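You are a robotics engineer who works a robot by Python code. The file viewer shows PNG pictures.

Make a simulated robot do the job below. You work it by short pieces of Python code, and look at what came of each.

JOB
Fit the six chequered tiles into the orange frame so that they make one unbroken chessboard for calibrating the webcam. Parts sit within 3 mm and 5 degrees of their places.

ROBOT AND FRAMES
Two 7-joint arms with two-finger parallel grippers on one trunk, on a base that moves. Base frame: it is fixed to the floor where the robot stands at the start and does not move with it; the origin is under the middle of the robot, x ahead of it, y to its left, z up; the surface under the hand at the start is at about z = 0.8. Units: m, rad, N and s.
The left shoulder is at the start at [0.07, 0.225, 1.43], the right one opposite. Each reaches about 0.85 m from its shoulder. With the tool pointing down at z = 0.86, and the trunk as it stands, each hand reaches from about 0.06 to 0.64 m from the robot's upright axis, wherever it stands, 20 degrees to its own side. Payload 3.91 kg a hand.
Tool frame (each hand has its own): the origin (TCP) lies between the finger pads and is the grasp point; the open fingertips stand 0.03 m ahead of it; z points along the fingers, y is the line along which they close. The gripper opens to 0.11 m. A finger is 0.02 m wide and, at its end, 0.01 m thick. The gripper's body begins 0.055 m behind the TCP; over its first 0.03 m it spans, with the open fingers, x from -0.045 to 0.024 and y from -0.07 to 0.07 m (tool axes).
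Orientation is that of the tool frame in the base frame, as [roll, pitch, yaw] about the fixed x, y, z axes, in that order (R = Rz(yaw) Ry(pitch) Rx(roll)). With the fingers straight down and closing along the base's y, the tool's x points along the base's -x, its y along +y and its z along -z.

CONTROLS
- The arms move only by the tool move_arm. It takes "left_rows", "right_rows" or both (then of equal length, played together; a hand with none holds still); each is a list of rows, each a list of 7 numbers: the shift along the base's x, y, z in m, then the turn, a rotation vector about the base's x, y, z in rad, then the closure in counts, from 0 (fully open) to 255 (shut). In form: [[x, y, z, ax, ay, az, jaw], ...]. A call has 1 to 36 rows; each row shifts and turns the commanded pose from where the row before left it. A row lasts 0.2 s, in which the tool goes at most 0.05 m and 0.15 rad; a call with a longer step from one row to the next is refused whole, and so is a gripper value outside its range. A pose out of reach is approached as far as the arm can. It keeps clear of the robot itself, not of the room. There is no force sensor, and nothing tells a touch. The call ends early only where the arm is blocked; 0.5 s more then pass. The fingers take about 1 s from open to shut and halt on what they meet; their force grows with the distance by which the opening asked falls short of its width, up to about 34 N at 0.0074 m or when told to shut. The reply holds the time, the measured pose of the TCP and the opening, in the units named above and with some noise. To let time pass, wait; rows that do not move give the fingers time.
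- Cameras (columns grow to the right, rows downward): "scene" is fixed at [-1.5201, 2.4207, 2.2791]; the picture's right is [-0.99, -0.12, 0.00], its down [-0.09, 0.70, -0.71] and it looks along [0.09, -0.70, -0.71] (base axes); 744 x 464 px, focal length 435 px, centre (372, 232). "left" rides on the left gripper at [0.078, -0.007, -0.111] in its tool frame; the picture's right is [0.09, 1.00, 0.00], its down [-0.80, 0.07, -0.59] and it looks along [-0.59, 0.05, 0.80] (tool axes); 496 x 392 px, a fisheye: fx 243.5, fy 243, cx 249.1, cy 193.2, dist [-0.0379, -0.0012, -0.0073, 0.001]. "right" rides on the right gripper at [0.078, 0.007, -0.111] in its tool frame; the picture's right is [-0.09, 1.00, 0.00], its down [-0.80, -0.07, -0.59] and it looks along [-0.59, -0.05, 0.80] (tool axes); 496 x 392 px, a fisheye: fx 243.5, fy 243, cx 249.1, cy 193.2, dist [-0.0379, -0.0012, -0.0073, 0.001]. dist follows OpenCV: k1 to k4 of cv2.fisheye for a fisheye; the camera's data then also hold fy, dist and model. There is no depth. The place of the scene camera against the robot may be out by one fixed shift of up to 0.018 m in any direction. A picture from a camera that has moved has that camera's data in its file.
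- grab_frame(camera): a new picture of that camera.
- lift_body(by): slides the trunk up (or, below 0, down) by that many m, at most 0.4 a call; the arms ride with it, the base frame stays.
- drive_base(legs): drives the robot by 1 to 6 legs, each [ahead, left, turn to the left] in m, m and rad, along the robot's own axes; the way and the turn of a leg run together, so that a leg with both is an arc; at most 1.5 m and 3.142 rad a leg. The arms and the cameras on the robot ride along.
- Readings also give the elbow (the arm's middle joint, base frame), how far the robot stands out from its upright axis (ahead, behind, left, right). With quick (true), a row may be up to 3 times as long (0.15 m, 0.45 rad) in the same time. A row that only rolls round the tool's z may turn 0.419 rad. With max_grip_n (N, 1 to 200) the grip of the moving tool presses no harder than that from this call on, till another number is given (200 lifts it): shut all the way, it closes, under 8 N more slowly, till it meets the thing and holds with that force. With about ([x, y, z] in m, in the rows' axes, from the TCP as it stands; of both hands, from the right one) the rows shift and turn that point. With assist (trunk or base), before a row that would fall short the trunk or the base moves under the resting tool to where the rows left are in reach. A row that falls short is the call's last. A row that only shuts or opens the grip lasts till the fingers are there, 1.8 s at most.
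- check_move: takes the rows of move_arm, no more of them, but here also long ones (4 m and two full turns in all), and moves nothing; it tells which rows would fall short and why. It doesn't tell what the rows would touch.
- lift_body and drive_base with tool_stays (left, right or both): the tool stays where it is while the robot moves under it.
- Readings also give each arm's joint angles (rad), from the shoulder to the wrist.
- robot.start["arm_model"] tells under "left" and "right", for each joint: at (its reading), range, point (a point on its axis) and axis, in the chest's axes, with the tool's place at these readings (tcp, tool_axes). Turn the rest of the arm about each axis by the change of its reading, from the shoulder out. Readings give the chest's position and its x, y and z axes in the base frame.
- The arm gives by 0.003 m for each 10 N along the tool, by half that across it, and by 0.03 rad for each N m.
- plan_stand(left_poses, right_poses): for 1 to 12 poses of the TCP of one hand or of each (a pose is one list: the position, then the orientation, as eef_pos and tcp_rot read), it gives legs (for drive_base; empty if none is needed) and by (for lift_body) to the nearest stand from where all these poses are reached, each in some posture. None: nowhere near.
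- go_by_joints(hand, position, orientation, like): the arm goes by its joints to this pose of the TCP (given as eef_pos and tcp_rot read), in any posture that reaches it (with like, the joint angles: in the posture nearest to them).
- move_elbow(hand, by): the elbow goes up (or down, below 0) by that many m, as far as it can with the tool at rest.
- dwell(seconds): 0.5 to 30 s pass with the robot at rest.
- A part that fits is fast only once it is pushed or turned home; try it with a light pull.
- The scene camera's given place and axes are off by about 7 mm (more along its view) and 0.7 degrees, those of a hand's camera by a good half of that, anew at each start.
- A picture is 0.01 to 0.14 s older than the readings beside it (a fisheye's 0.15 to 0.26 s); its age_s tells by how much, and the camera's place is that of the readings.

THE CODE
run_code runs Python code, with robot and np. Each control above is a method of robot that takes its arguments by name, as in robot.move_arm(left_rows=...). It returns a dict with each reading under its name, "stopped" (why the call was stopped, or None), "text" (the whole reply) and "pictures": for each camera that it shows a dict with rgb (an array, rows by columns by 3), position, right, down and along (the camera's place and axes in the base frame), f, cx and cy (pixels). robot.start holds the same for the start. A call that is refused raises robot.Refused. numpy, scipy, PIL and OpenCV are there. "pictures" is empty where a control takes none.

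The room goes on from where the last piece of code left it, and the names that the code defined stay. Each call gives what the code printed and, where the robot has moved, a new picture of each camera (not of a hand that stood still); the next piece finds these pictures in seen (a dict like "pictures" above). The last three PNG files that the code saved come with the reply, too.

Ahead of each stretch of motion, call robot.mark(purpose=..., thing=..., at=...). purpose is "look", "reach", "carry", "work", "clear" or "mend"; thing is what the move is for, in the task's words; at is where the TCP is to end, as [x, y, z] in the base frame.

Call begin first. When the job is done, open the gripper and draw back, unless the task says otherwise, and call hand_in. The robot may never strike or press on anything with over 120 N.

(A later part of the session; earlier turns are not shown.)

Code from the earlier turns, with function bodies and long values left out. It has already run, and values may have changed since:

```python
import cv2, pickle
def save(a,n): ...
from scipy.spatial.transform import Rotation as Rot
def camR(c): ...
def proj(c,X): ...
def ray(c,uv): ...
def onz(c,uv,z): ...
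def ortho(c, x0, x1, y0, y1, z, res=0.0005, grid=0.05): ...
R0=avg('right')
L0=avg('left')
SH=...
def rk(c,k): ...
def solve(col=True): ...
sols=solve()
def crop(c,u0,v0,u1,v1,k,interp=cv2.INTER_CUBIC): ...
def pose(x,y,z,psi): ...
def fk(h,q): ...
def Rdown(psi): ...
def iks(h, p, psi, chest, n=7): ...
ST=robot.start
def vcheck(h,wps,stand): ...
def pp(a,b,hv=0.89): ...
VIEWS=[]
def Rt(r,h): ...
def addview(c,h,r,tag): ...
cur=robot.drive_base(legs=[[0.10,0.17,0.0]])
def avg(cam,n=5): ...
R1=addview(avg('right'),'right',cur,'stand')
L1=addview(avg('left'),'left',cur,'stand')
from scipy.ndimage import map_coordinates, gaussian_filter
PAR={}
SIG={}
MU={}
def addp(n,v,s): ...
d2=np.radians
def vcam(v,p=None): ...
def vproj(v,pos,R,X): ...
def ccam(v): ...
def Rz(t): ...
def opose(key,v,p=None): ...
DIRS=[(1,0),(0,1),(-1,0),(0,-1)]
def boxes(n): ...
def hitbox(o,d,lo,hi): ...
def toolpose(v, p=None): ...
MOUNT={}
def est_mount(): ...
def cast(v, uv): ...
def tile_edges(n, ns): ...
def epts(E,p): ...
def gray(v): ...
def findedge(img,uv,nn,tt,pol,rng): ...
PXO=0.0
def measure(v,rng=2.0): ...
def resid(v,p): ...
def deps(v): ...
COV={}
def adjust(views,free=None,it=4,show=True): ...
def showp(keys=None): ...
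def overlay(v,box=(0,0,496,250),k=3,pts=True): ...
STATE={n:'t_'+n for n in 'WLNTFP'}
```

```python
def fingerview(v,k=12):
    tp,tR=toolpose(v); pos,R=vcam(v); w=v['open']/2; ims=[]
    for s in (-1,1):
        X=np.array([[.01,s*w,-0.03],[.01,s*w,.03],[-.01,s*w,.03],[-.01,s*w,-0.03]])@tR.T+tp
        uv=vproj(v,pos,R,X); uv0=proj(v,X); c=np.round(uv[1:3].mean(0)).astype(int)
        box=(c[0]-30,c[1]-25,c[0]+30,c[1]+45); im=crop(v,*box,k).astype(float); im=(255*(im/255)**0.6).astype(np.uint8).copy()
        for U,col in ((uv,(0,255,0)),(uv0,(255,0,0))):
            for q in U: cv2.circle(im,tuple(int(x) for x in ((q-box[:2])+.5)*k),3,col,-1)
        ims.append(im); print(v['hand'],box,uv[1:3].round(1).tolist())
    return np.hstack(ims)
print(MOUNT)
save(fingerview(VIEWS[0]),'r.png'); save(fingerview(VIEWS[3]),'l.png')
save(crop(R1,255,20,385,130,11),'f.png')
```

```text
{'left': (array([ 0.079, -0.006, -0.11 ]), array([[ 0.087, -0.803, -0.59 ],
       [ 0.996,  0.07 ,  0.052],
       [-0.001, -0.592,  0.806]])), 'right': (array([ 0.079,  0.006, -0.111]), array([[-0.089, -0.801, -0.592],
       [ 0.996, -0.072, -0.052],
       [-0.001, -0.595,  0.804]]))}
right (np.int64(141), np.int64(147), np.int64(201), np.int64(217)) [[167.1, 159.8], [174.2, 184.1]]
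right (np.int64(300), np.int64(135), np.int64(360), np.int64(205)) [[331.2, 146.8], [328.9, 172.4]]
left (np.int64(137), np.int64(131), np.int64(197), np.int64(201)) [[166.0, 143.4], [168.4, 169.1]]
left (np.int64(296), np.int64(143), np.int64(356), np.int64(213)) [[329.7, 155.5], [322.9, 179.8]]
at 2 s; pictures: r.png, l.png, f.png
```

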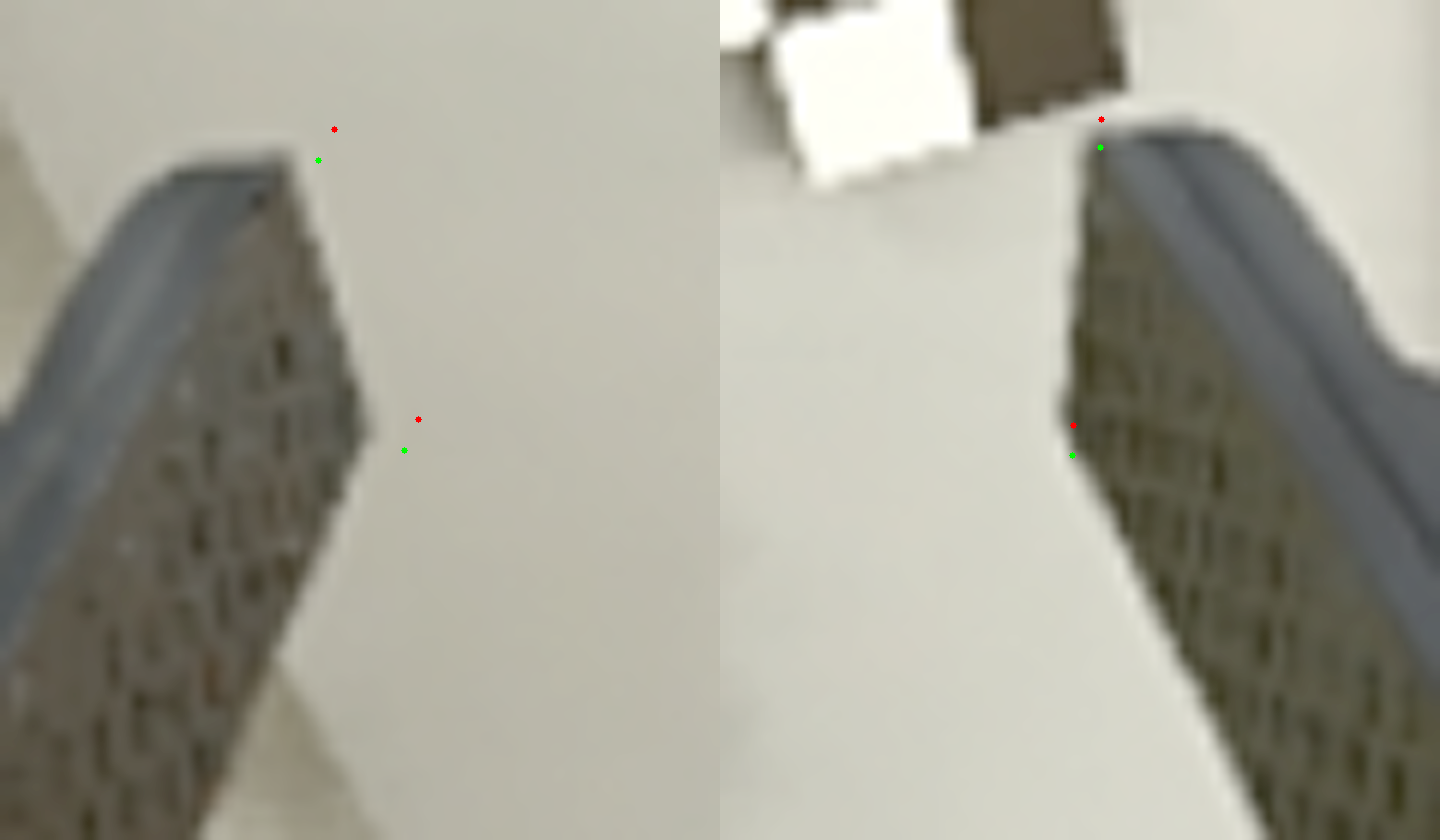

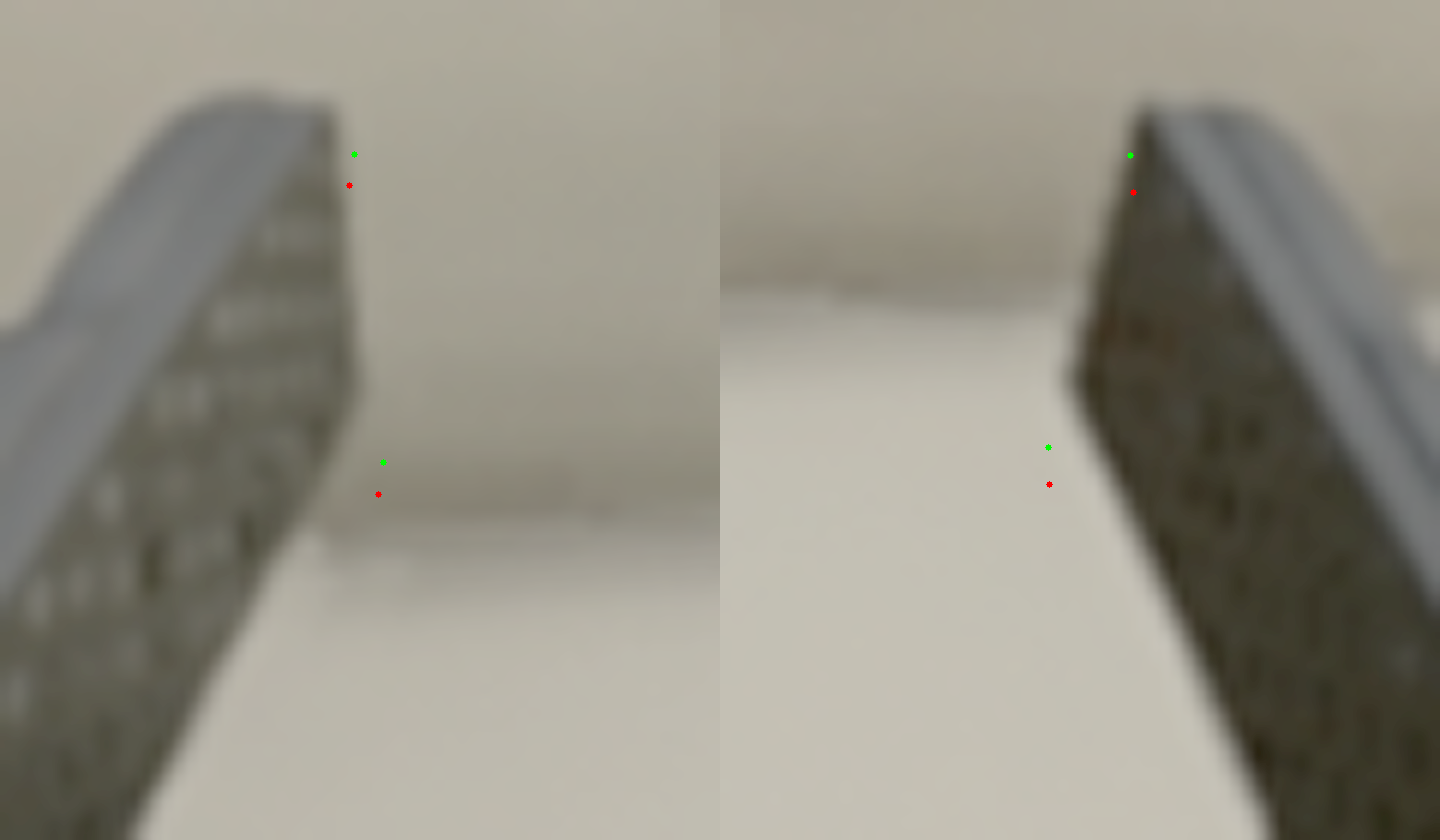

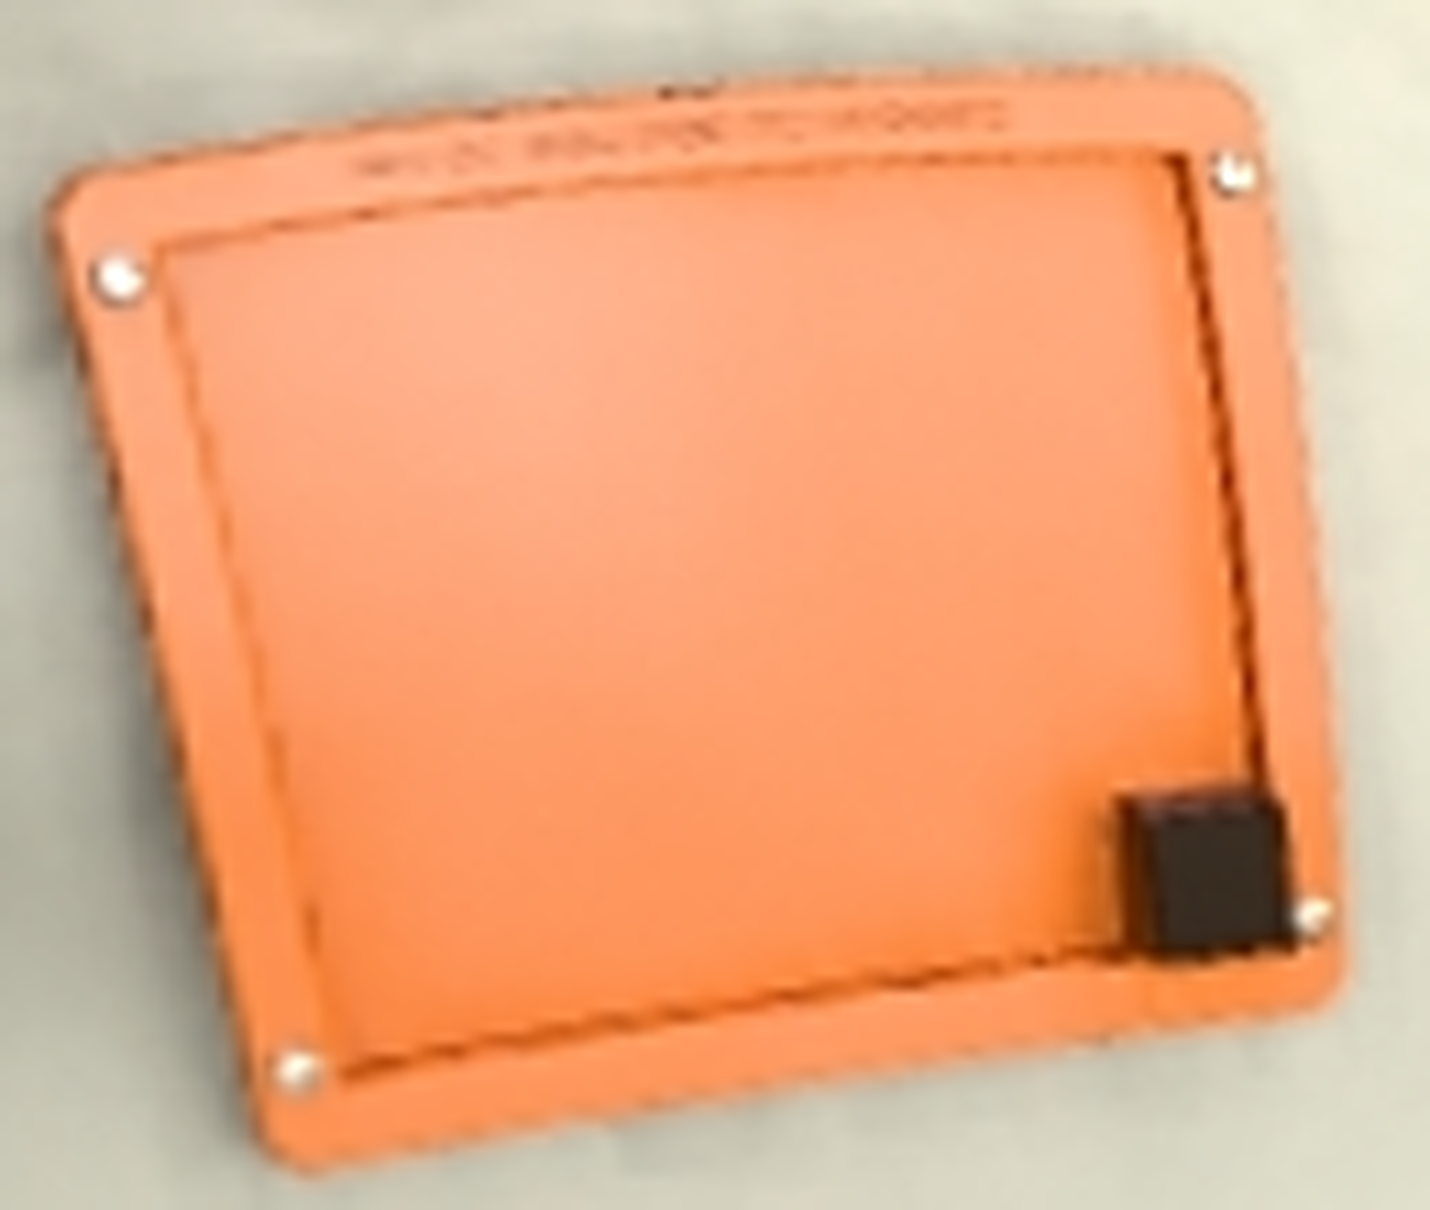

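```python
def nommount(h):
    s=1 if h=='left' else -1; t=d2(36.4)
    R0_=np.array([[0,1,0],[-np.cos(t),0,-np.sin(t)],[-np.sin(t),0,np.cos(t)]]).T
    Z=Rz(-s*d2(5)); return Z@np.array([0.0788,0,-0.1107]),Z@R0_
for h in MOUNT:
    a_,b_=nommount(h); print(h,(a_-MOUNT[h][0])*1000,Rot.from_matrix(b_.T@MOUNT[h][1]).as_rotvec()*1000); MOUNT[h]=(a_,b_)
addp('fg',[0.01,0.03,0.0],[0.001,0.0005,0.0004])
TIPS={'right':[(1,-1,164.6,159.2),(-1,-1,171.5,182.5),(1,1,330.3,145.3),(-1,1,327.8,169.5)],'left':[(1,-1,164.2,138.8),(-1,-1,166.7,163.0),(1,1,330.5,150.7),(-1,1,324.3,174.2)]}
def truetool(v,p=None):
    # tool pose that goes with the fitted camera pose
    p=p or PAR; pos,R=vcam(v,p); mp,mR=mount(v['hand'],p); tR=R@mR.T; return pos-tR@mp,tR
def mount(h,p=None):
    p=p or PAR; m=p['m_'+h]; mp,mR=MOUNT[h]; return mp+mR@m[:3],mR@Rot.from_rotvec(m[3:]).as_matrix()
def tipobs(v):
    T=np.array(TIPS[v['hand']]); T=np.repeat(T,2,0); nn=np.tile(np.eye(2),(4,1))
    return dict(kind='tip',key='fg',T=T,uv=T[:,2:],nn=nn,sg=np.full(8,0.35))
def fpts(o,v,p):
    if o['kind']=='tip':
        tp,tR=truetool(v,p); f=p['fg']; T=o['T']
        return np.c_[T[:,0]*f[0],T[:,1]*(0.055+f[2]),np.full(len(T),f[1])]@tR.T+tp,0
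    return frame_pts(o,v,p)
_measure=measure
def measure(v,rng=2.0):
    _measure(v,rng)
    if v['tag']=='start': v['obs'].append(tipobs(v))
    if 'fr' in PAR: measure_frame(v,rng)
VS=[.0006,.0006,.0006,.0012,.0012,.0012]
for v in VIEWS: SIG['v_%d'%v['id']][:]=VS; measure(v,1.5)
adjust(VIEWS); showp()
def newview(h,tag,r=None,n=5):
    v=addview(avg(h,n),h,r or cur,tag); v['id']=len(VIEWS)-1; v['objs']={k:x for k,x in STATE.items() if x[0]!='h' or HELD.get(h)==k}; addp('v_%d'%v['id'],np.zeros(6),VS); return v
HELD={}
def jaw(w): return float(np.clip(255*(1-w/0.11),0,255))
def psi_of(R): return np.degrees(np.arctan2(-R[0,1],R[1,1]))
def smooth(pts,rad=0.04):
    pts=[np.array(p,float) for p in pts]; out=[pts[0]]
    for a,b,c in zip(pts,pts[1:],pts[2:]):
        l1,l2=np.linalg.norm(b-a),np.linalg.norm(c-b)
        r1=min(rad,l1*0.5); r2=min(rad,l2*0.5); p0=b+(a-b)/l1*r1; p2=b+(c-b)/l2*r2
        for t in np.linspace(0,1,12): out.append((1-t)**2*p0+2*t*(1-t)*b+t*t*p2)
    out.append(pts[-1]); return np.array(out)
def prof(n,ra=2,rb=3):
    w=np.minimum(np.minimum((np.arange(n)+.7)/ra,(n-np.arange(n)-.5)/rb),1); return np.r_[0,np.cumsum(w)/w.sum()]
def mkrows(pts,rv,j0,j1=None,turn=(0,1),jw=(0,1),vmax=0.045,n=None,rad=0.04,rb=3):
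    # flowing path through pts; the turn rv and the jaw change are spread over the given shares of the time
    C=smooth(pts,rad); s=np.r_[0,np.cumsum(np.linalg.norm(np.diff(C,axis=0),axis=1))]; rv=np.array(rv,float); j1=j0 if j1 is None else j1
    for N in ([n] if n else range(2,37)):
        u=prof(N,2,rb); Pp=np.array([np.interp(u*s[-1],s,C[:,i]) for i in range(3)]).T
        i0,i1=int(round(turn[0]*N)),int(round(turn[1]*N)); i1=max(i1,i0+1); w=np.zeros(N)
        if i1>N: continue
        w[i0:i1]=np.diff(prof(i1-i0,1.5,2))
        d=np.diff(Pp,axis=0)
        if np.linalg.norm(d,axis=1).max()<=vmax and w.max()*np.linalg.norm(rv)<=0.147: break
    else:
        if not n: raise ValueError('too long')
    J=j0+(j1-j0)*np.clip((np.arange(1,N+1)/N-jw[0])/max(jw[1]-jw[0],1e-6),0,1)
    return [[*map(float,d[i]),*map(float,rv*w[i]),float(round(J[i]))] for i in range(N)]
def tpos(h): return np.array(cur[h+'_eef_pos'])
def grasp_pose(n,key,c,psi0):
    t,R=opose(key,None); p=t+R@np.array([c[0],c[1],0])*PAR['a'][0]
    th=np.degrees(PAR[key][2]); psi=th+90*round((psi0-th)/90); return p,psi
p,psi=grasp_pose('F','t_F',(0,0),45); print(p,psi)
p0=tpos('right'); goal=np.r_[p[:2],0.885]
rv=Rot.from_matrix(Rdown(psi)@Rt(cur,'right').T).as_rotvec()
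rows=mkrows([p0,p0+[0.015,-0.01,-0.09],goal+[0,0,0.03],goal],rv,0,jaw(0.092),turn=(0.3,1)); print(np.array(rows))
print(robot.check_move(right_rows=rows)['text'])
```

```text
left [-0.213 -0.884 -0.841] [1.325 0.408 0.541]
right [-0.42   0.575  0.759] [-1.39  -0.248  1.637]
r start n=179 med=0.36 | l start n=244 med=0.37 | r stand n=234 med=0.44 | l stand n=89 med=0.37
z0 [797.53] +- [1.28]
h [14.17] +- [0.39]
a [25.] +- [0.05]
g [0.38] +- [0.08]
m_left [ 1.53  3.97  2.3  -4.4  -2.66  3.34] +- [0.24 0.41 1.09 1.45 1.18 1.18]
b_left [ 0.42  0.43  0.17 -0.14 -0.14] +- [0.02 0.05 0.05 0.05 0.11]
m_right [ 0.81 -0.4   1.69  0.47  1.97  4.24] +- [0.26 0.4  1.09 1.39 1.29 1.12]
b_right [ 0.29  0.32  0.27  0.02 -0.3 ] +- [0.01 0.04 0.05 0.04 0.11]
t_W [  416.48   545.85 -1158.15] +- [0.75 0.7  2.62]
t_L [  444.49   391.08 -2015.99] +- [0.68 0.49 2.3 ]
t_N [  576.      76.45 -1867.45] +- [0.76 0.42 2.92]
t_T [  640.26  -131.06 -1415.94] +- [0.91 0.68 4.96]
t_F [ 482.67  -85.3  -743.3 ] +- [0.74 0.52 2.34]
t_P [  343.24    -7.71 -1310.13] +- [0.66 0.44 2.2 ]
v_0 [-0.26 -0.2  -0.35 -0.7   0.59  0.93] +- [0.49 0.5  0.47 0.89 1.01 0.83]
v_1 [-0.08  0.04  1.17 -0.66 -0.37  0.59] +- [0.41 0.39 0.39 0.92 1.05 0.84]
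v_2 [ 0.12  0.39 -0.41  0.61 -0.27 -0.32] +- [0.41 0.39 0.41 0.88 1.   0.83]
v_3 [ 0.21 -0.23 -0.4   0.46  0.01 -0.63] +- [0.5  0.5  0.44 0.95 1.07 0.85]
fg [ 9.39 29.97  0.23] +- [0.12 0.49 0.35]
[ 0.483 -0.085  0.812] 47.412226110970835
[[ 0.002 -0.001 -0.011  0.    -0.     0.     4.   ]
 [ 0.004 -0.003 -0.026  0.    -0.     0.     8.   ]
 [ 0.006 -0.005 -0.03   0.    -0.     0.    11.   ]
 [ 0.012 -0.014 -0.025  0.    -0.     0.06  15.   ]
 [ 0.016 -0.022 -0.016  0.001 -0.     0.128 19.   ]
 [ 0.017 -0.023 -0.012  0.001 -0.     0.128 23.   ]
 [ 0.017 -0.023 -0.012  0.001 -0.     0.128 27.   ]
 [ 0.017 -0.023 -0.013  0.001 -0.     0.128 30.   ]
 [ 0.011 -0.015 -0.017  0.001 -0.     0.128 34.   ]
 [ 0.001 -0.001 -0.015  0.    -0.     0.096 38.   ]
 [ 0.     0.    -0.005  0.    -0.     0.032 42.   ]]
every row is in reach
at 2 s; pictures: scene
```

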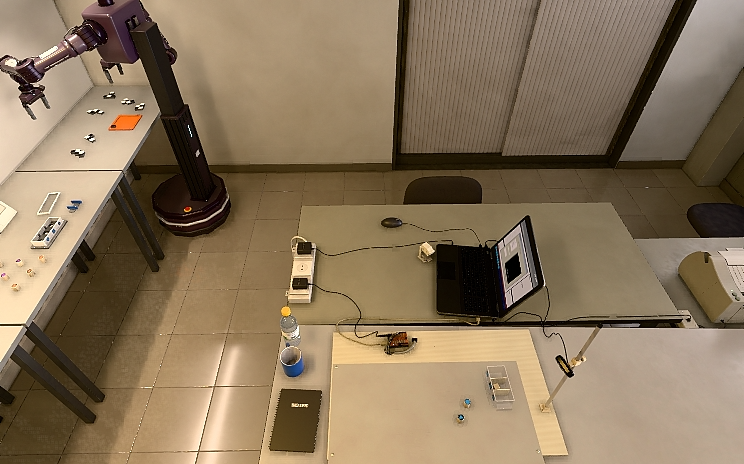

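```python
robot.mark(purpose='reach',thing='F-shaped chequered tile',at=[float(p[0]),float(p[1]),0.835])
def mv(**kw):
    global cur
    cur=robot.move_arm(**kw)
    print('t',cur['time'],'stopped',cur['stopped'])
    for h in ('left','right'):
        if h+'_rows' in kw: print(h,np.round(np.array(cur[h+'_eef_pos'])*1000,1),'psi %.2f'%psi_of(Rt(cur,h)),'z-axis',np.round(Rt(cur,h)[:2,2]*1000,1),'open',cur[h+'_opening'],'elbow',cur[h+'_elbow'],'q',cur[h+'_joint angles'])
    if cur['stopped'] or 'short' in cur['text']: print(cur['text'])
mv(right_rows=rows)
v=newview('right','F hover')
for rng in (5,3,1.5):
    measure(v,rng); adjust([v],free=['v_%d'%v['id']],show=False)
adjust(VIEWS); showp()
save(overlay(v),'r.png'); save(crop(v,170,80,330,220,8),'c.png')
```

```text
t 5.7 stopped None
right [481.1 -88.2 884.5] psi 47.30 z-axis [-2.5 -1.8] open 0.0919 elbow [0.1366, -0.0701, 1.1329] q [-0.185, 0.037, 0.178, 1.651, -0.618, -1.45, -0.38]
r start n=179 med=0.36 | l start n=244 med=0.39 | r stand n=234 med=0.45 | l stand n=89 med=0.38 | r F hover n=184 med=0.43
z0 [798.61] +- [1.02]
h [13.58] +- [0.21]
a [24.99] +- [0.04]
g [0.36] +- [0.05]
m_left [ 1.5   3.93  2.03 -4.89 -2.29  2.91] +- [0.24 0.39 0.99 1.39 1.16 1.12]
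b_left [ 0.42  0.43  0.16 -0.15 -0.01] +- [0.02 0.04 0.04 0.04 0.06]
m_right [ 0.76 -0.53  1.5  -0.43  2.39  4.03] +- [0.23 0.38 1.   1.17 1.11 1.02]
b_right [ 0.27  0.32  0.23  0.01 -0.15] +- [0.01 0.04 0.04 0.03 0.07]
t_W [  416.4    545.76 -1157.16] +- [0.69 0.65 2.56]
t_L [  444.51   391.09 -2015.35] +- [0.6  0.46 2.24]
t_N [  576.18    76.7  -1866.52] +- [0.57 0.36 2.86]
t_T [  640.56  -130.76 -1413.52] +- [0.67 0.53 3.66]
t_F [ 482.91  -84.99 -744.61] +- [0.57 0.4  1.57]
t_P [  343.51    -7.53 -1309.41] +- [0.55 0.36 1.58]
v_0 [ 0.05  0.   -0.46 -0.77  0.5   1.06] +- [0.45 0.43 0.43 0.79 0.98 0.72]
v_1 [-0.04  0.11  1.25 -0.63 -0.54  0.67] +- [0.4  0.38 0.37 0.92 1.04 0.83]
v_2 [ 0.27  0.45 -0.42  0.65 -0.38 -0.16] +- [0.37 0.37 0.37 0.78 0.95 0.7 ]
v_3 [ 0.2  -0.18 -0.27  0.47  0.08 -0.54] +- [0.49 0.49 0.43 0.94 1.07 0.84]
fg [ 9.41 29.98  0.31] +- [0.11 0.49 0.32]
v_4 [-0.49 -0.38 -0.09 -0.06  0.39 -0.11] +- [0.39 0.45 0.38 1.01 0.9  0.75]
at 6 s; pictures: scene, right, r.png, c.png
```

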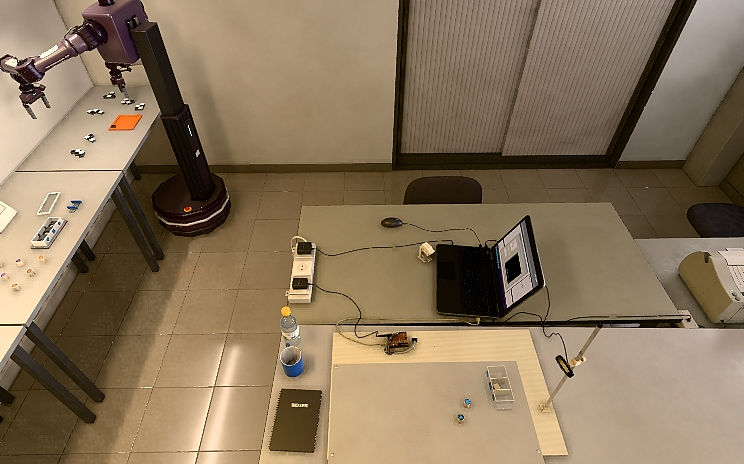

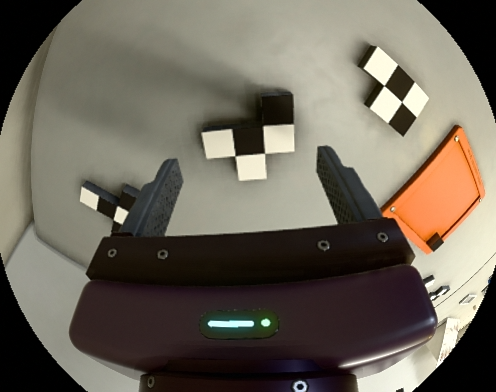

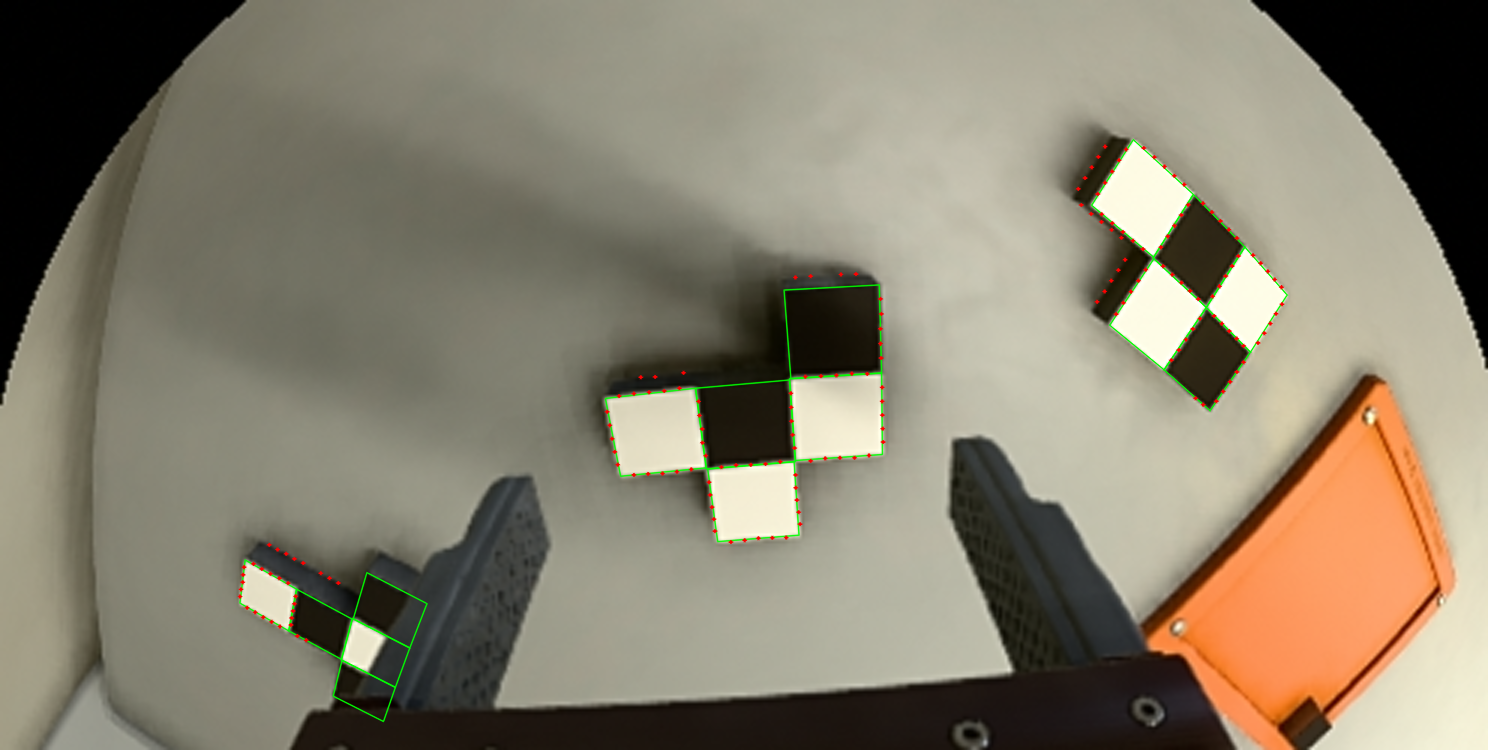

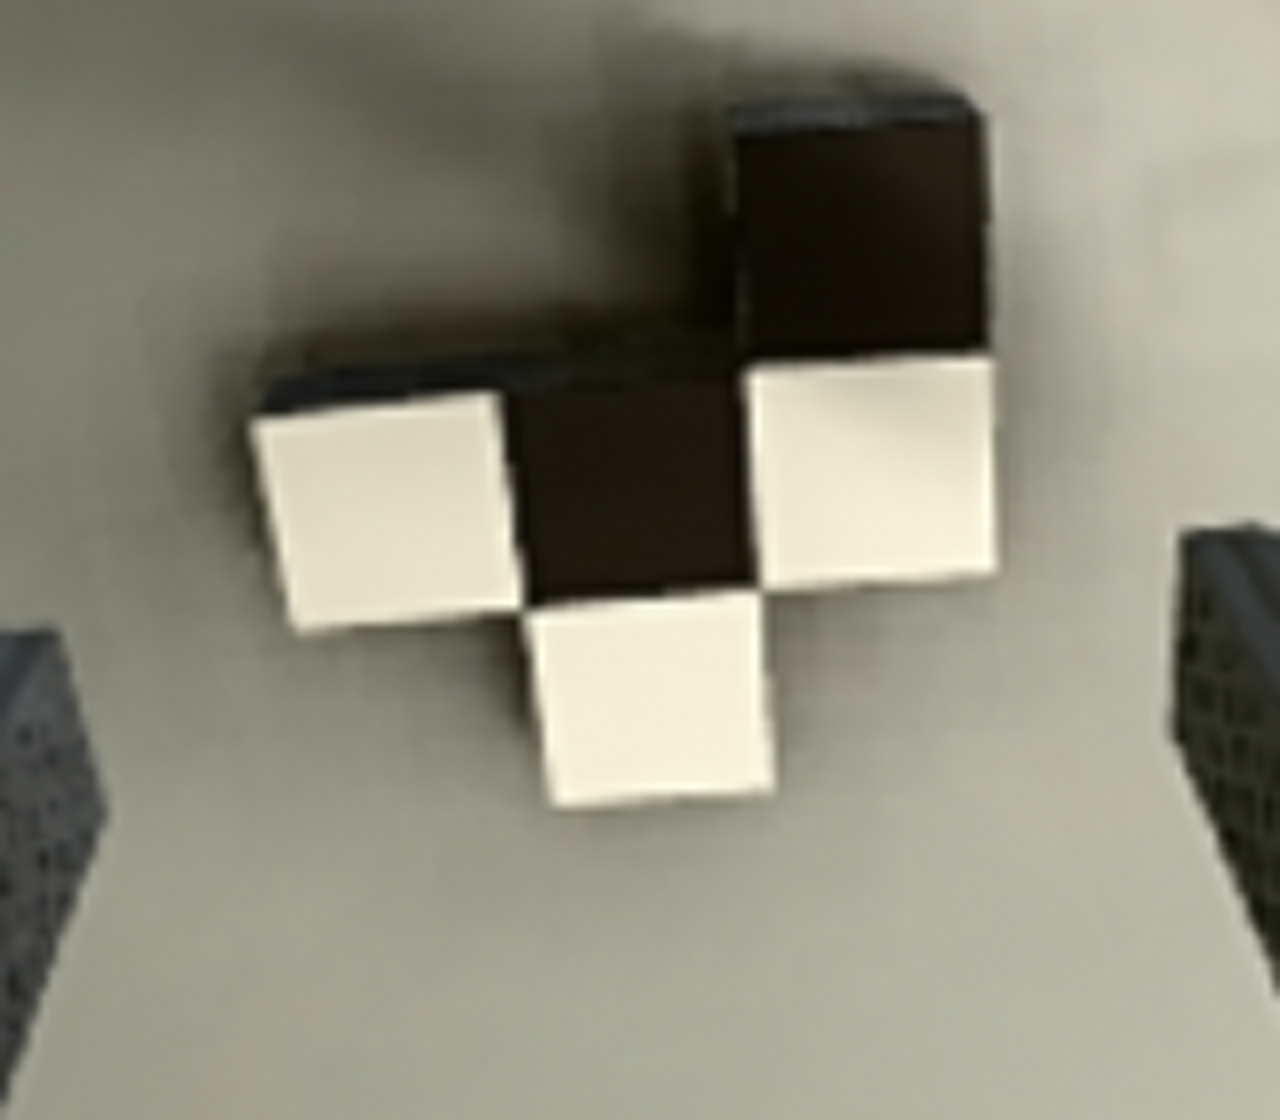

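```python
addp('fr',[0.352,0.164,d2(8.3-90)],[.02,.02,.2]); addp('fl',0.003,0.002)
# rim top, inner clearance, outer u, outer +v, outer -v, screw u, screw v, screw z
addp('fd',[0.007,0.0005,0.087,0.0745,0.078,0.081,0.059,0.008],[.003,.001,.005,.005,.005,.005,.005,.003])
addp('bf',np.zeros(4),0.15)
_opose=opose
def cellpos(i,j,p=None):
    p=p or PAR; f=p['fr']; return np.r_[f[:2],0]+Rz(f[2])@np.array([(i-2.5),(j-2),0])*p['a'][0]
def opose(key,v,p=None):
    p=p or PAR
    if key=='fr': return cellpos(0,4,p)+[0,0,p['z0'][0]+p['fl'][0]+p['h'][0]],Rz(p['fr'][2])
    return _opose(key,v,p)
def frame_local(S,p):
    # S rows: kind, side(0:+u,1:+v,2:-u,3:-v), along, zshare
    zr,c,ou,ot,ob,su,sv,zs=p['fd']; a=p['a'][0]; fl=p['fl'][0]; g=p['g'][0]; h=p['h'][0]
    k=S[:,0].astype(int); sd=S[:,1].astype(int); D=np.array(DIRS,float)[sd]; T=np.c_[-D[:,1],D[:,0]]; w=S[:,3]
    dist=np.where(k==0,np.array([ou,ot,ou,ob])[sd],np.array([3*a+c,2.5*a+c,3*a+c,2.5*a+c])[sd])
    z=np.where(k==0,w*zr,fl+w*(zr-fl))
    xy=D*dist[:,None]+T*S[:,2:3]
    m=k==2; xy[m]=np.array([-2.5*a,2*a])+D[m]*(a/2-g)+T[m]*S[m,2:3]; z[m]=fl+w[m]*h
    m=k==3; xy[m]=np.array([[su,sv],[-su,sv],[-su,-sv],[su,-sv]])[sd[m]]; z[m]=zs
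    return np.c_[xy,z]
def frame_pts(o,v,p):
    f=p['fr']; X=frame_local(o['S'],p)@Rz(f[2]).T+[f[0],f[1],p['z0'][0]]
    return X,(p['bf'][o['bi']] if o['bi']>=0 else 0)
def findline(img,uv,nn,tt,rng):
    s=np.arange(-rng-4,rng+4.01,0.25); pr=0
    for k in (-1.5,-.5,.5,1.5):
        q=uv[:,None]+nn[:,None]*s[None,:,None]+tt[:,None]*k; pr=pr+map_coordinates(img,[q[...,1],q[...,0]],order=3,mode='nearest')/4
    sc=gaussian_filter(pr,(0,2)); sc[:,np.abs(s)>rng]=1e9; i=sc.argmin(1); s0=s[i]; ar=np.arange(len(i))
    base=np.minimum(pr[ar,np.clip(i-12,0,None)],pr[ar,np.clip(i+12,0,len(s)-1)]); pk=base-pr[ar,i]
    w=np.clip(base[:,None]-pr-0.3*pk[:,None],0,None)*(np.abs(s[None]-s0[:,None])<3)
    return (w*s).sum(1)/(w.sum(1)+1e-9),pk
def measure_frame(v,rng):
    pos,R=vcam(v); f=PAR['fr']; Rf=Rz(f[2]); of=np.array([f[0],f[1],PAR['z0'][0]]); cl=(pos-of)@Rf
    rgb=v['rgb'].astype(float); chroma=rgb[...,0]-rgb[...,2]; red=rgb[...,0]
    def geo(S):
        X=frame_local(S,PAR)@Rf.T+of; D=np.array(DIRS,float)[S[:,1].astype(int)]; T=np.c_[-D[:,1],D[:,0],0*D[:,0]]@Rf.T; N=np.c_[D,0*D[:,0]]@Rf.T
        uv=vproj(v,pos,R,X); tt=vproj(v,pos,R,X+1e-4*T)-uv; tt/=np.linalg.norm(tt,axis=1,keepdims=True)
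        no=vproj(v,pos,R,X+1e-4*N)-uv; nn=np.c_[-tt[:,1],tt[:,0]]; nn*=np.sign((nn*no).sum(1))[:,None]
        return X,uv,tt,nn,((pos-X)*N).sum(1)
    def clear(uv,nn,ss):
        lab,ob,T=cast(v,uv[:,None]+nn[:,None]*np.array(ss)[None,:,None]); return (lab==0).all(1)
    def add(S,uv,nn,s0,m,sg,bi,nm):
        if m.sum()>0: v['obs'].append(dict(kind='frame',nm=nm,key='fr',deps=['fd','bf'],S=S[m],uv=(uv+nn*s0[:,None])[m],nn=nn[m],sg=np.full(m.sum(),sg),bi=bi))
    line=lambda k,w,L,n: np.array([[k,sd,t,w] for sd in range(4) for t in np.linspace(-1,1,n)*L[sd%2]])
    # outer outline
    S=line(0,1,(0.06,0.075),14); X,uv,tt,nn,face=geo(S)
    s0,pk=findedge(chroma,uv,nn,tt,-np.ones(len(S)),rng+.5); add(S,uv,nn,s0,(face<-0.005)&clear(uv,nn,(-3,0,3))&(pk>15),0.25,0,'otop')
    s0,pk=findedge(red,uv,nn,tt,-np.ones(len(S)),rng); S2=line(0,0,(0.06,0.075),14); X2,uv2,tt2,nn2,_=geo(S2); wid=((uv2-uv)*nn).sum(1)
    add(S,uv,nn,s0,(wid>2.5)&clear(uv,nn,(-3,0,3))&(pk>12),0.35,3,'otop2')
    # inner wall
    S=line(1,0.5,(0.057,0.07),16); X,uv,tt,nn,face=geo(S); St=S.copy(); St[:,3]=1; Sb=S.copy(); Sb[:,3]=0
    uvt=geo(St)[1]; uvb=geo(Sb)[1]; wid=((uvt-uvb)*nn).sum(1)
    s0,pk=findline(red,uv,nn,tt,rng); add(S,uv,nn,s0,(wid>0.5)&(wid<3.0)&clear(uv,nn,(-4,0,4))&(pk>15),0.25,-1,'iline')
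    s0,pk=findedge(red,uvt,nn,tt,np.ones(len(S)),rng); add(St,uvt,nn,s0,(wid>=3.0)&clear(uvt,nn,(-3,0,3))&(pk>10),0.25,3,'itop')
    s0,pk=findedge(red,uvb,nn,tt,-np.ones(len(S)),rng); add(Sb,uvb,nn,s0,(wid>=3.0)&clear(uvb,nn,(-3,0,3))&(pk>10),0.4,1,'ibot')
    s0,pk=findedge(rgb[...,1],uvt,nn,tt,np.ones(len(S)),rng); add(St,uvt,nn,s0,(wid<-0.3)&clear(uvt,nn,(-3,0,3))&(pk>4),0.4,-1,'ihid')
    # fixed square: top edges that face away
    S=line(2,1,(0.008,0.008),5); X,uv,tt,nn,face=geo(S)
    lab,ob,T=cast(v,uv[:,None]+nn[:,None]*np.array([-2,1,3])[None,:,None]); bi=list(v['objs']).index('B')
    s0,pk=findedge(gray(v),uv,nn,tt,np.ones(len(S)),rng); add(S,uv,nn,s0,(face<-0.003)&(ob[:,0]==bi)&(lab[:,0]==2)&(lab[:,1:]==0).all(1)&(pk>10),0.2,2,'blk')
    # screws
    S=np.array([[3,sd,0,0] for sd in range(4)],float); X,uv,_,_,_=geo(S)
    for i in range(4):
        r=0.0042*243/np.linalg.norm(X[i]-pos)+1.2; c=uv[i].copy()
        if not (cast(v,c+r*np.array([[0,0],[1,0],[0,1],[-1,0],[0,-1.]]))[0]==0).all(): continue
        yy,xx=np.mgrid[:392,:496]; sat=chroma/(red+1)
        for _ in range(4):
            rr=np.hypot(xx-c[0],yy-c[1]); m=rr<r; ref=np.median(sat[(rr>=r-1)&(rr<r)]); w=np.clip(ref*0.8-sat,0,ref*0.4)*m
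            c=np.array([(w*xx).sum(),(w*yy).sum()])/(w.sum()+1e-9)
            if w.sum()<1e-6: break
        if np.linalg.norm(c-uv[i])<rng+1: v['obs'].append(dict(kind='frame',nm='screw',key='fr',deps=['fd','bf'],S=S[[i,i]],uv=np.array([c,c]),nn=np.eye(2),sg=np.full(2,0.25),bi=-1))
STATE['B']='fr'
for v in VIEWS: v['objs']['B']='fr'; v['skip']='B'
def newview(h,tag,r=None,n=5):
    v=addview(avg(h,n),h,r or cur,tag); v['id']=len(VIEWS)-1; v['skip']='B'
    v['objs']={k:x for k,x in STATE.items() if x[0]!='h' or HELD.get(h)==k}; addp('v_%d'%v['id'],np.zeros(6),VS); return v
# first guess from the screws in the stand picture
sc=onz(ccam(VIEWS[2]),np.array([[118,277],[1233,172],[1310,915],[297,1072]])/11+[254.5,19.5],0.807); print(sc*1000, np.linalg.norm(sc-np.roll(sc,1,0),axis=1)*1000)
PAR['fr'][:2]=sc[:,:2].mean(0); e=sc[0]-sc[1]+sc[3]-sc[2]; PAR['fr'][2]=np.arctan2(e[1],e[0])
PAR['fd'][5]=np.linalg.norm(e)/4; PAR['fd'][6]=np.linalg.norm(sc[3]+sc[2]-sc[0]-sc[1])/4
for rng in (3,2,1.5):
    for v in VIEWS: measure(v,rng)
    adjust(VIEWS)
showp(['z0','h','a','g','fr','fl','fd','bf','m_right','m_left'])
def fres(v):
    r=resid(v,PAR); i=0; out=[]
    for o in v['obs']:
        n=len(o['uv']); rr=r[i:i+n]*o['sg']; i+=n
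        if o['kind']=='frame':
            for sd in np.unique(o['S'][:,1]):
                m=o['S'][:,1]==sd; out.append('%s%d:%s'%(o['nm'],sd,np.round(rr[m],2) if o['nm']=='screw' else '%.2f(%d)'%(np.median(rr[m]),m.sum())))
    print(v['tag'],v['hand'],' '.join(out))
for v in VIEWS: fres(v)
save(overlay(VIEWS[2],(255,20,385,130),10),'r.png'); save(overlay(VIEWS[4],(376,115,496,260),8),'c.png')
```

```text
[[309.828  75.589 807.   ]
 [285.849 238.527 807.   ]
 [404.249 255.465 807.   ]
 [429.212  93.233 807.   ]] [120.68  164.693 119.606 164.142]
r start n=256 med=0.41 | l start n=272 med=0.43 | r stand n=322 med=0.40 | l stand n=83 med=0.36 | r F hover n=247 med=0.42
r start n=255 med=0.40 | l start n=272 med=0.43 | r stand n=323 med=0.41 | l stand n=83 med=0.36 | r F hover n=248 med=0.43
r start n=255 med=0.40 | l start n=272 med=0.42 | r stand n=323 med=0.41 | l stand n=83 med=0.36 | r F hover n=248 med=0.43
z0 [798.23] +- [1.01]
h [13.78] +- [0.2]
a [24.99] +- [0.04]
g [0.38] +- [0.04]
fr [  357.26   165.87 -1425.04] +- [0.53 0.34 1.34]
fl [3.11] +- [0.42]
fd [ 6.92  0.69 89.16 76.88 76.45 82.38 60.06  9.6 ] +- [0.28 0.12 0.25 0.25 0.23 0.22 0.18 0.39]
bf [ 0.16  0.    0.06 -0.32] +- [0.11 0.15 0.09 0.12]
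m_right [ 0.72 -0.32  1.74  1.09  2.63  4.02] +- [0.23 0.37 1.   0.97 1.06 1.01]
m_left [ 1.51  4.05  2.22 -4.   -2.44  3.32] +- [0.24 0.39 0.99 1.36 1.15 1.12]
start right otop1:-0.06(7) otop2:0.14(12) iline1:-0.08(9) iline2:-0.08(13) ihid0:0.01(8) ihid3:-0.38(16) blk1:-0.06(5) blk2:0.02(5) screw3:[0.19 0.02]
start left otop0:-0.15(9) iline0:0.18(10) blk0:-0.09(5) blk3:0.18(5) screw0:[0.08 0.1 ] screw1:[0.5  0.32]
stand right otop1:0.01(14) otop2:0.00(14) otop3:-0.10(14) iline1:-0.02(13) iline2:0.04(13) blk1:0.00(5) blk2:-0.10(5) screw0:[-0.01  0.06] screw2:[-2.08  0.37] screw3:[-0.01  0.06]
stand left 
F hover right otop2:-0.11(3) otop3:0.07(14) otop20:0.16(12) iline2:-0.03(4) iline3:0.04(16) ihid0:-0.08(13) screw3:[-0.06  0.09]
at 6 s; pictures: r.png, c.png
```

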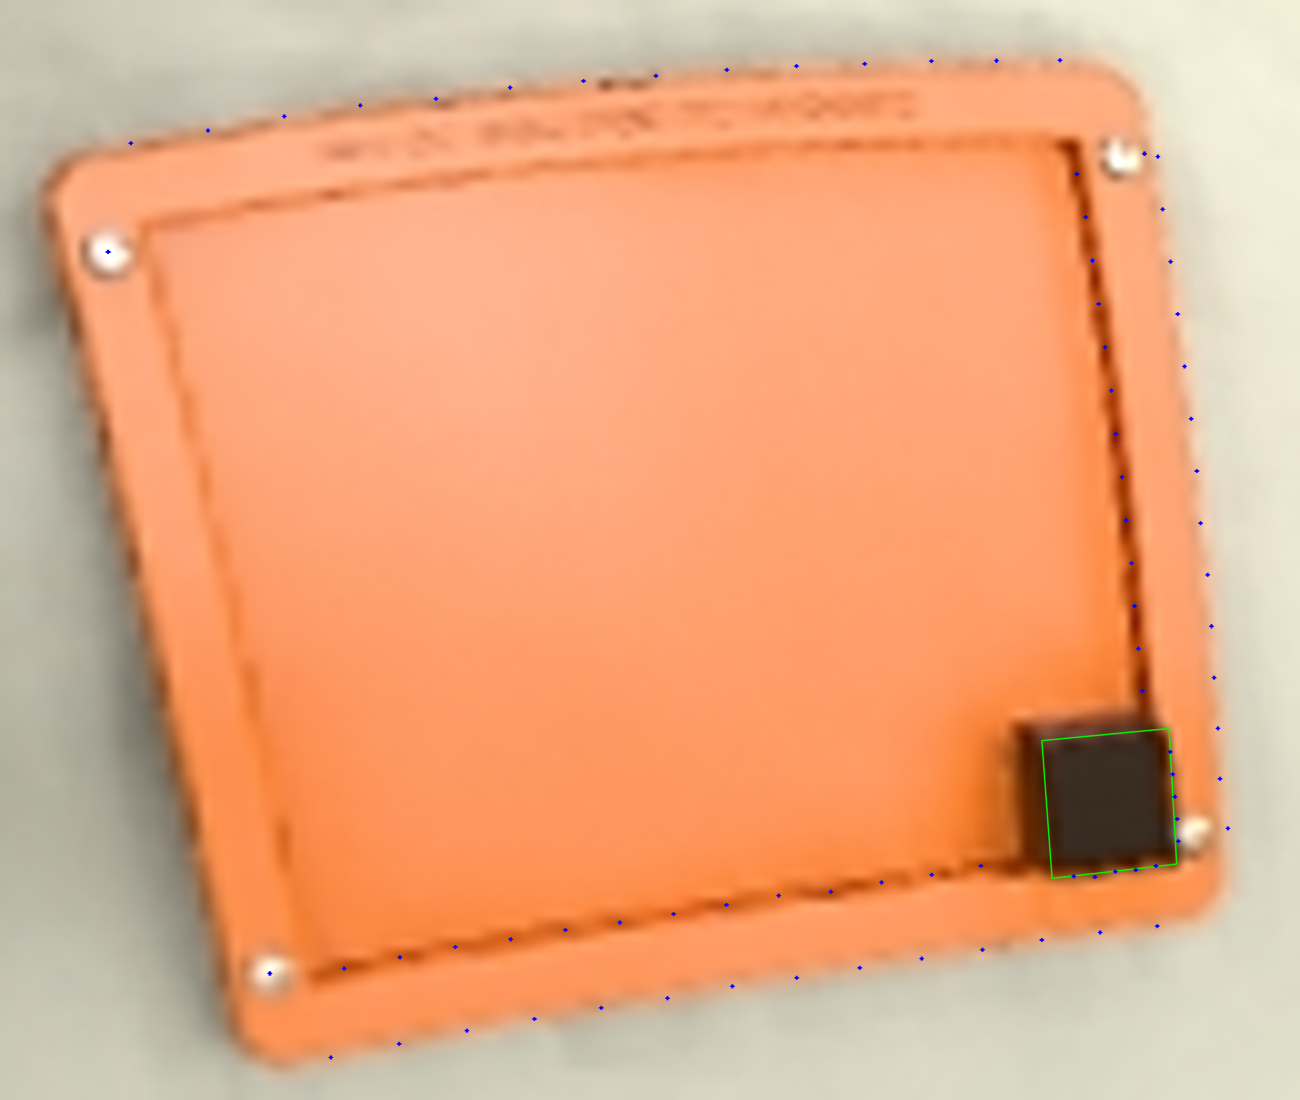

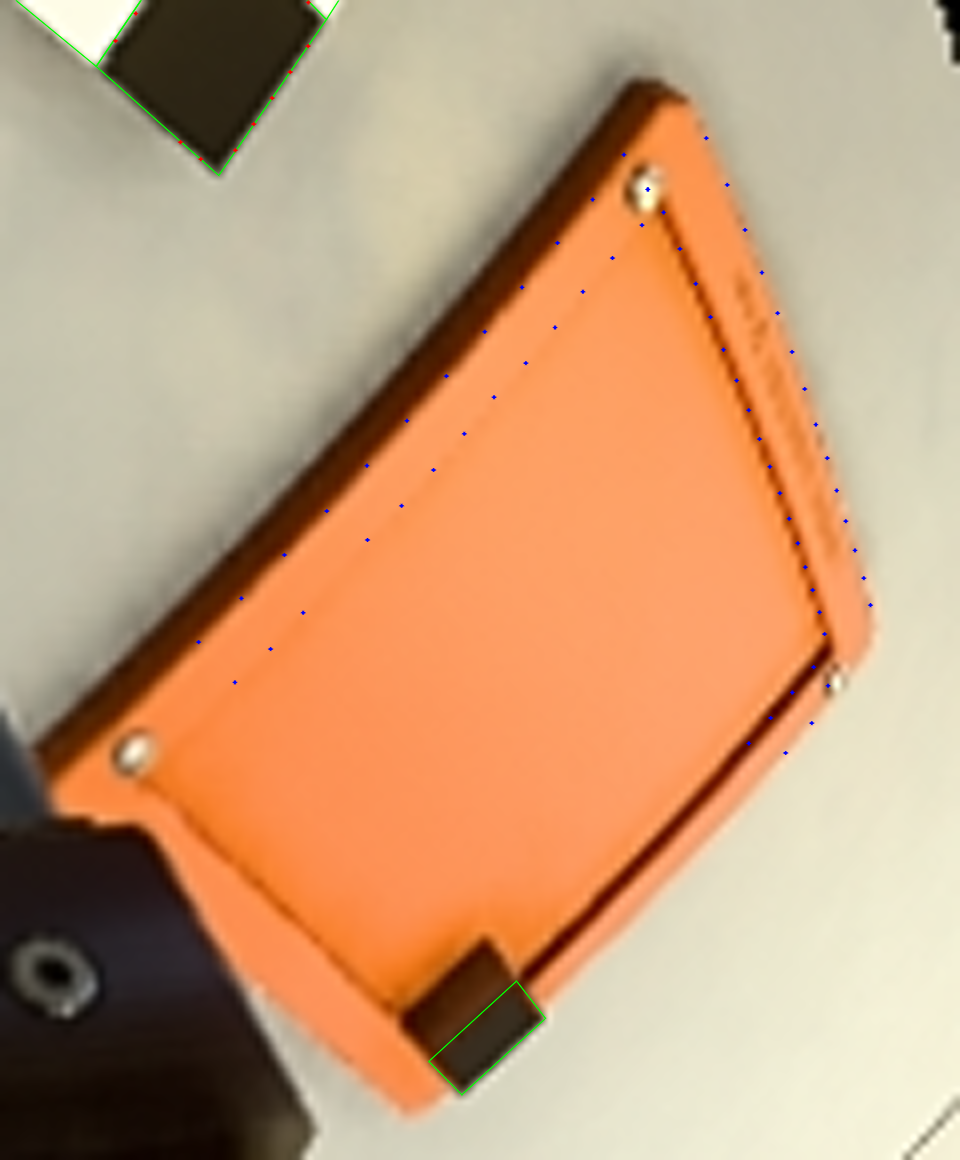

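```python
JAW={'left':0.,'right':jaw(0.092)}
def grasp_rows(h,v,n,c,psi0,depth=0.007):
    p,psi=grasp_pose(n,'t_'+n,c,psi0); tp,tR=truetool(v)
    goal=p+[0,0,0.03-depth]; rv=Rot.from_matrix(Rdown(psi)@tR.T).as_rotvec()
    print('tool',tp*1000,'goal',goal*1000,'rv',rv*1000)
    rows=mkrows([tp,np.r_[goal[:2],tp[2]-0.4*(tp[2]-goal[2])],goal],rv,JAW[h],turn=(0,0.7),vmax=0.016,rad=0.02)
    return rows,goal
rows,goal=grasp_rows('right',VIEWS[4],'F',(0,0),45); print(np.array(rows))
robot.mark(purpose='reach',thing='F-shaped chequered tile',at=[float(x) for x in goal])
mv(right_rows=rows+[[0,0,0,0,0,0,255]],max_grip_n=22); JAW['right']=255
def hold(h,n,tag):
    # the tile is now in the hand: give it a pose in the camera's frame
    key='h_'+n; t,Ro=opose('t_'+n,None); STATE[n]=key; HELD[h]=n
    v=newview(h,tag); pos,R=vcam(v)
    addp(key,np.r_[(t-pos)@R,Rot.from_matrix(R.T@Ro).as_rotvec()],[.01,.01,.01,.1,.1,.1])
    for rng in (5,3,1.5):
        measure(v,rng); adjust([v],free=['v_%d'%v['id'],key],show=False)
    return v
def inhand(v,n):
    tp,tR=truetool(v); t,Ro=opose(v['objs'][n],v); Q=tR.T@Ro
    print(n,'in tool: origin',np.round((t-tp)@tR*1000,2),'normal',np.round(Q[:,2]*1000,1),'yaw %.2f'%np.degrees(np.arctan2(Q[1,0],Q[0,0])),'| world',np.round(t*1000,2),'normal',np.round(Ro[:2,2]*1000,1),'yaw %.2f'%np.degrees(np.arctan2(Ro[1,0],Ro[0,0])))
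v=hold('right','F','F grip'); adjust(VIEWS); inhand(v,'F'); showp(['z0','h','a','g','t_F','h_F','v_5','m_right'])
print('tool',truetool(v)[0]*1000,psi_of(truetool(v)[1]),truetool(v)[1][:2,2]*1000)
save(overlay(v),'r.png'); save(crop(v,170,90,330,230,8),'c.png')
```

```text
tool [481.112 -87.692 884.747] goal [482.699 -84.951 835.004] rv [-0.832 -1.776  1.932]
[[ 0.001  0.001 -0.006 -0.    -0.     0.    42.   ]
 [ 0.001  0.002 -0.016 -0.    -0.001  0.001 42.   ]
 [ 0.     0.    -0.015 -0.    -0.001  0.001 42.   ]
 [ 0.     0.    -0.009 -0.    -0.     0.    42.   ]
 [ 0.     0.    -0.003 -0.    -0.     0.    42.   ]]
t 10.5 stopped None
right [481.4 -83.1 834.3] psi 47.30 z-axis [-3.9 -0.4] open 0.0 elbow [0.1444, -0.0944, 1.1333] q [-0.152, 0.129, 0.058, 1.475, -0.529, -1.295, -0.353]
r start n=255 med=0.40 | l start n=272 med=0.43 | r stand n=323 med=0.40 | l stand n=83 med=0.36 | r F hover n=248 med=0.37 | r F grip n=141 med=0.35
F in tool: origin [ 9.27 -4.42 18.66] normal [  11.3 -158.  -987.4] yaw -78.27 | world [480.04 -94.37 817.73] normal [ 112.  -116.4] yaw -54.46
z0 [799.43] +- [0.93]
h [13.44] +- [0.13]
a [24.95] +- [0.03]
g [0.36] +- [0.04]
t_F [ 482.49  -84.5  -743.84] +- [0.5  0.36 1.51]
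h_F [   -6.42   -19.98   144.22   236.3  -2864.82  -959.08] +- [ 0.05  0.53  0.78 13.55 20.27 99.21]
v_5 [-0.03 -0.8  -0.75 -0.96  0.12 -2.23] +- [0.34 0.36 0.34 0.88 0.87 0.66]
m_right [ 0.8  -0.33  1.41  0.84  2.21  4.25] +- [0.22 0.36 0.96 0.9  0.98 0.96]
tool [483.148 -84.571 836.387] 47.294032168757845 [-3.653  0.868]
at 11 s; pictures: scene, right, r.png, c.png
```

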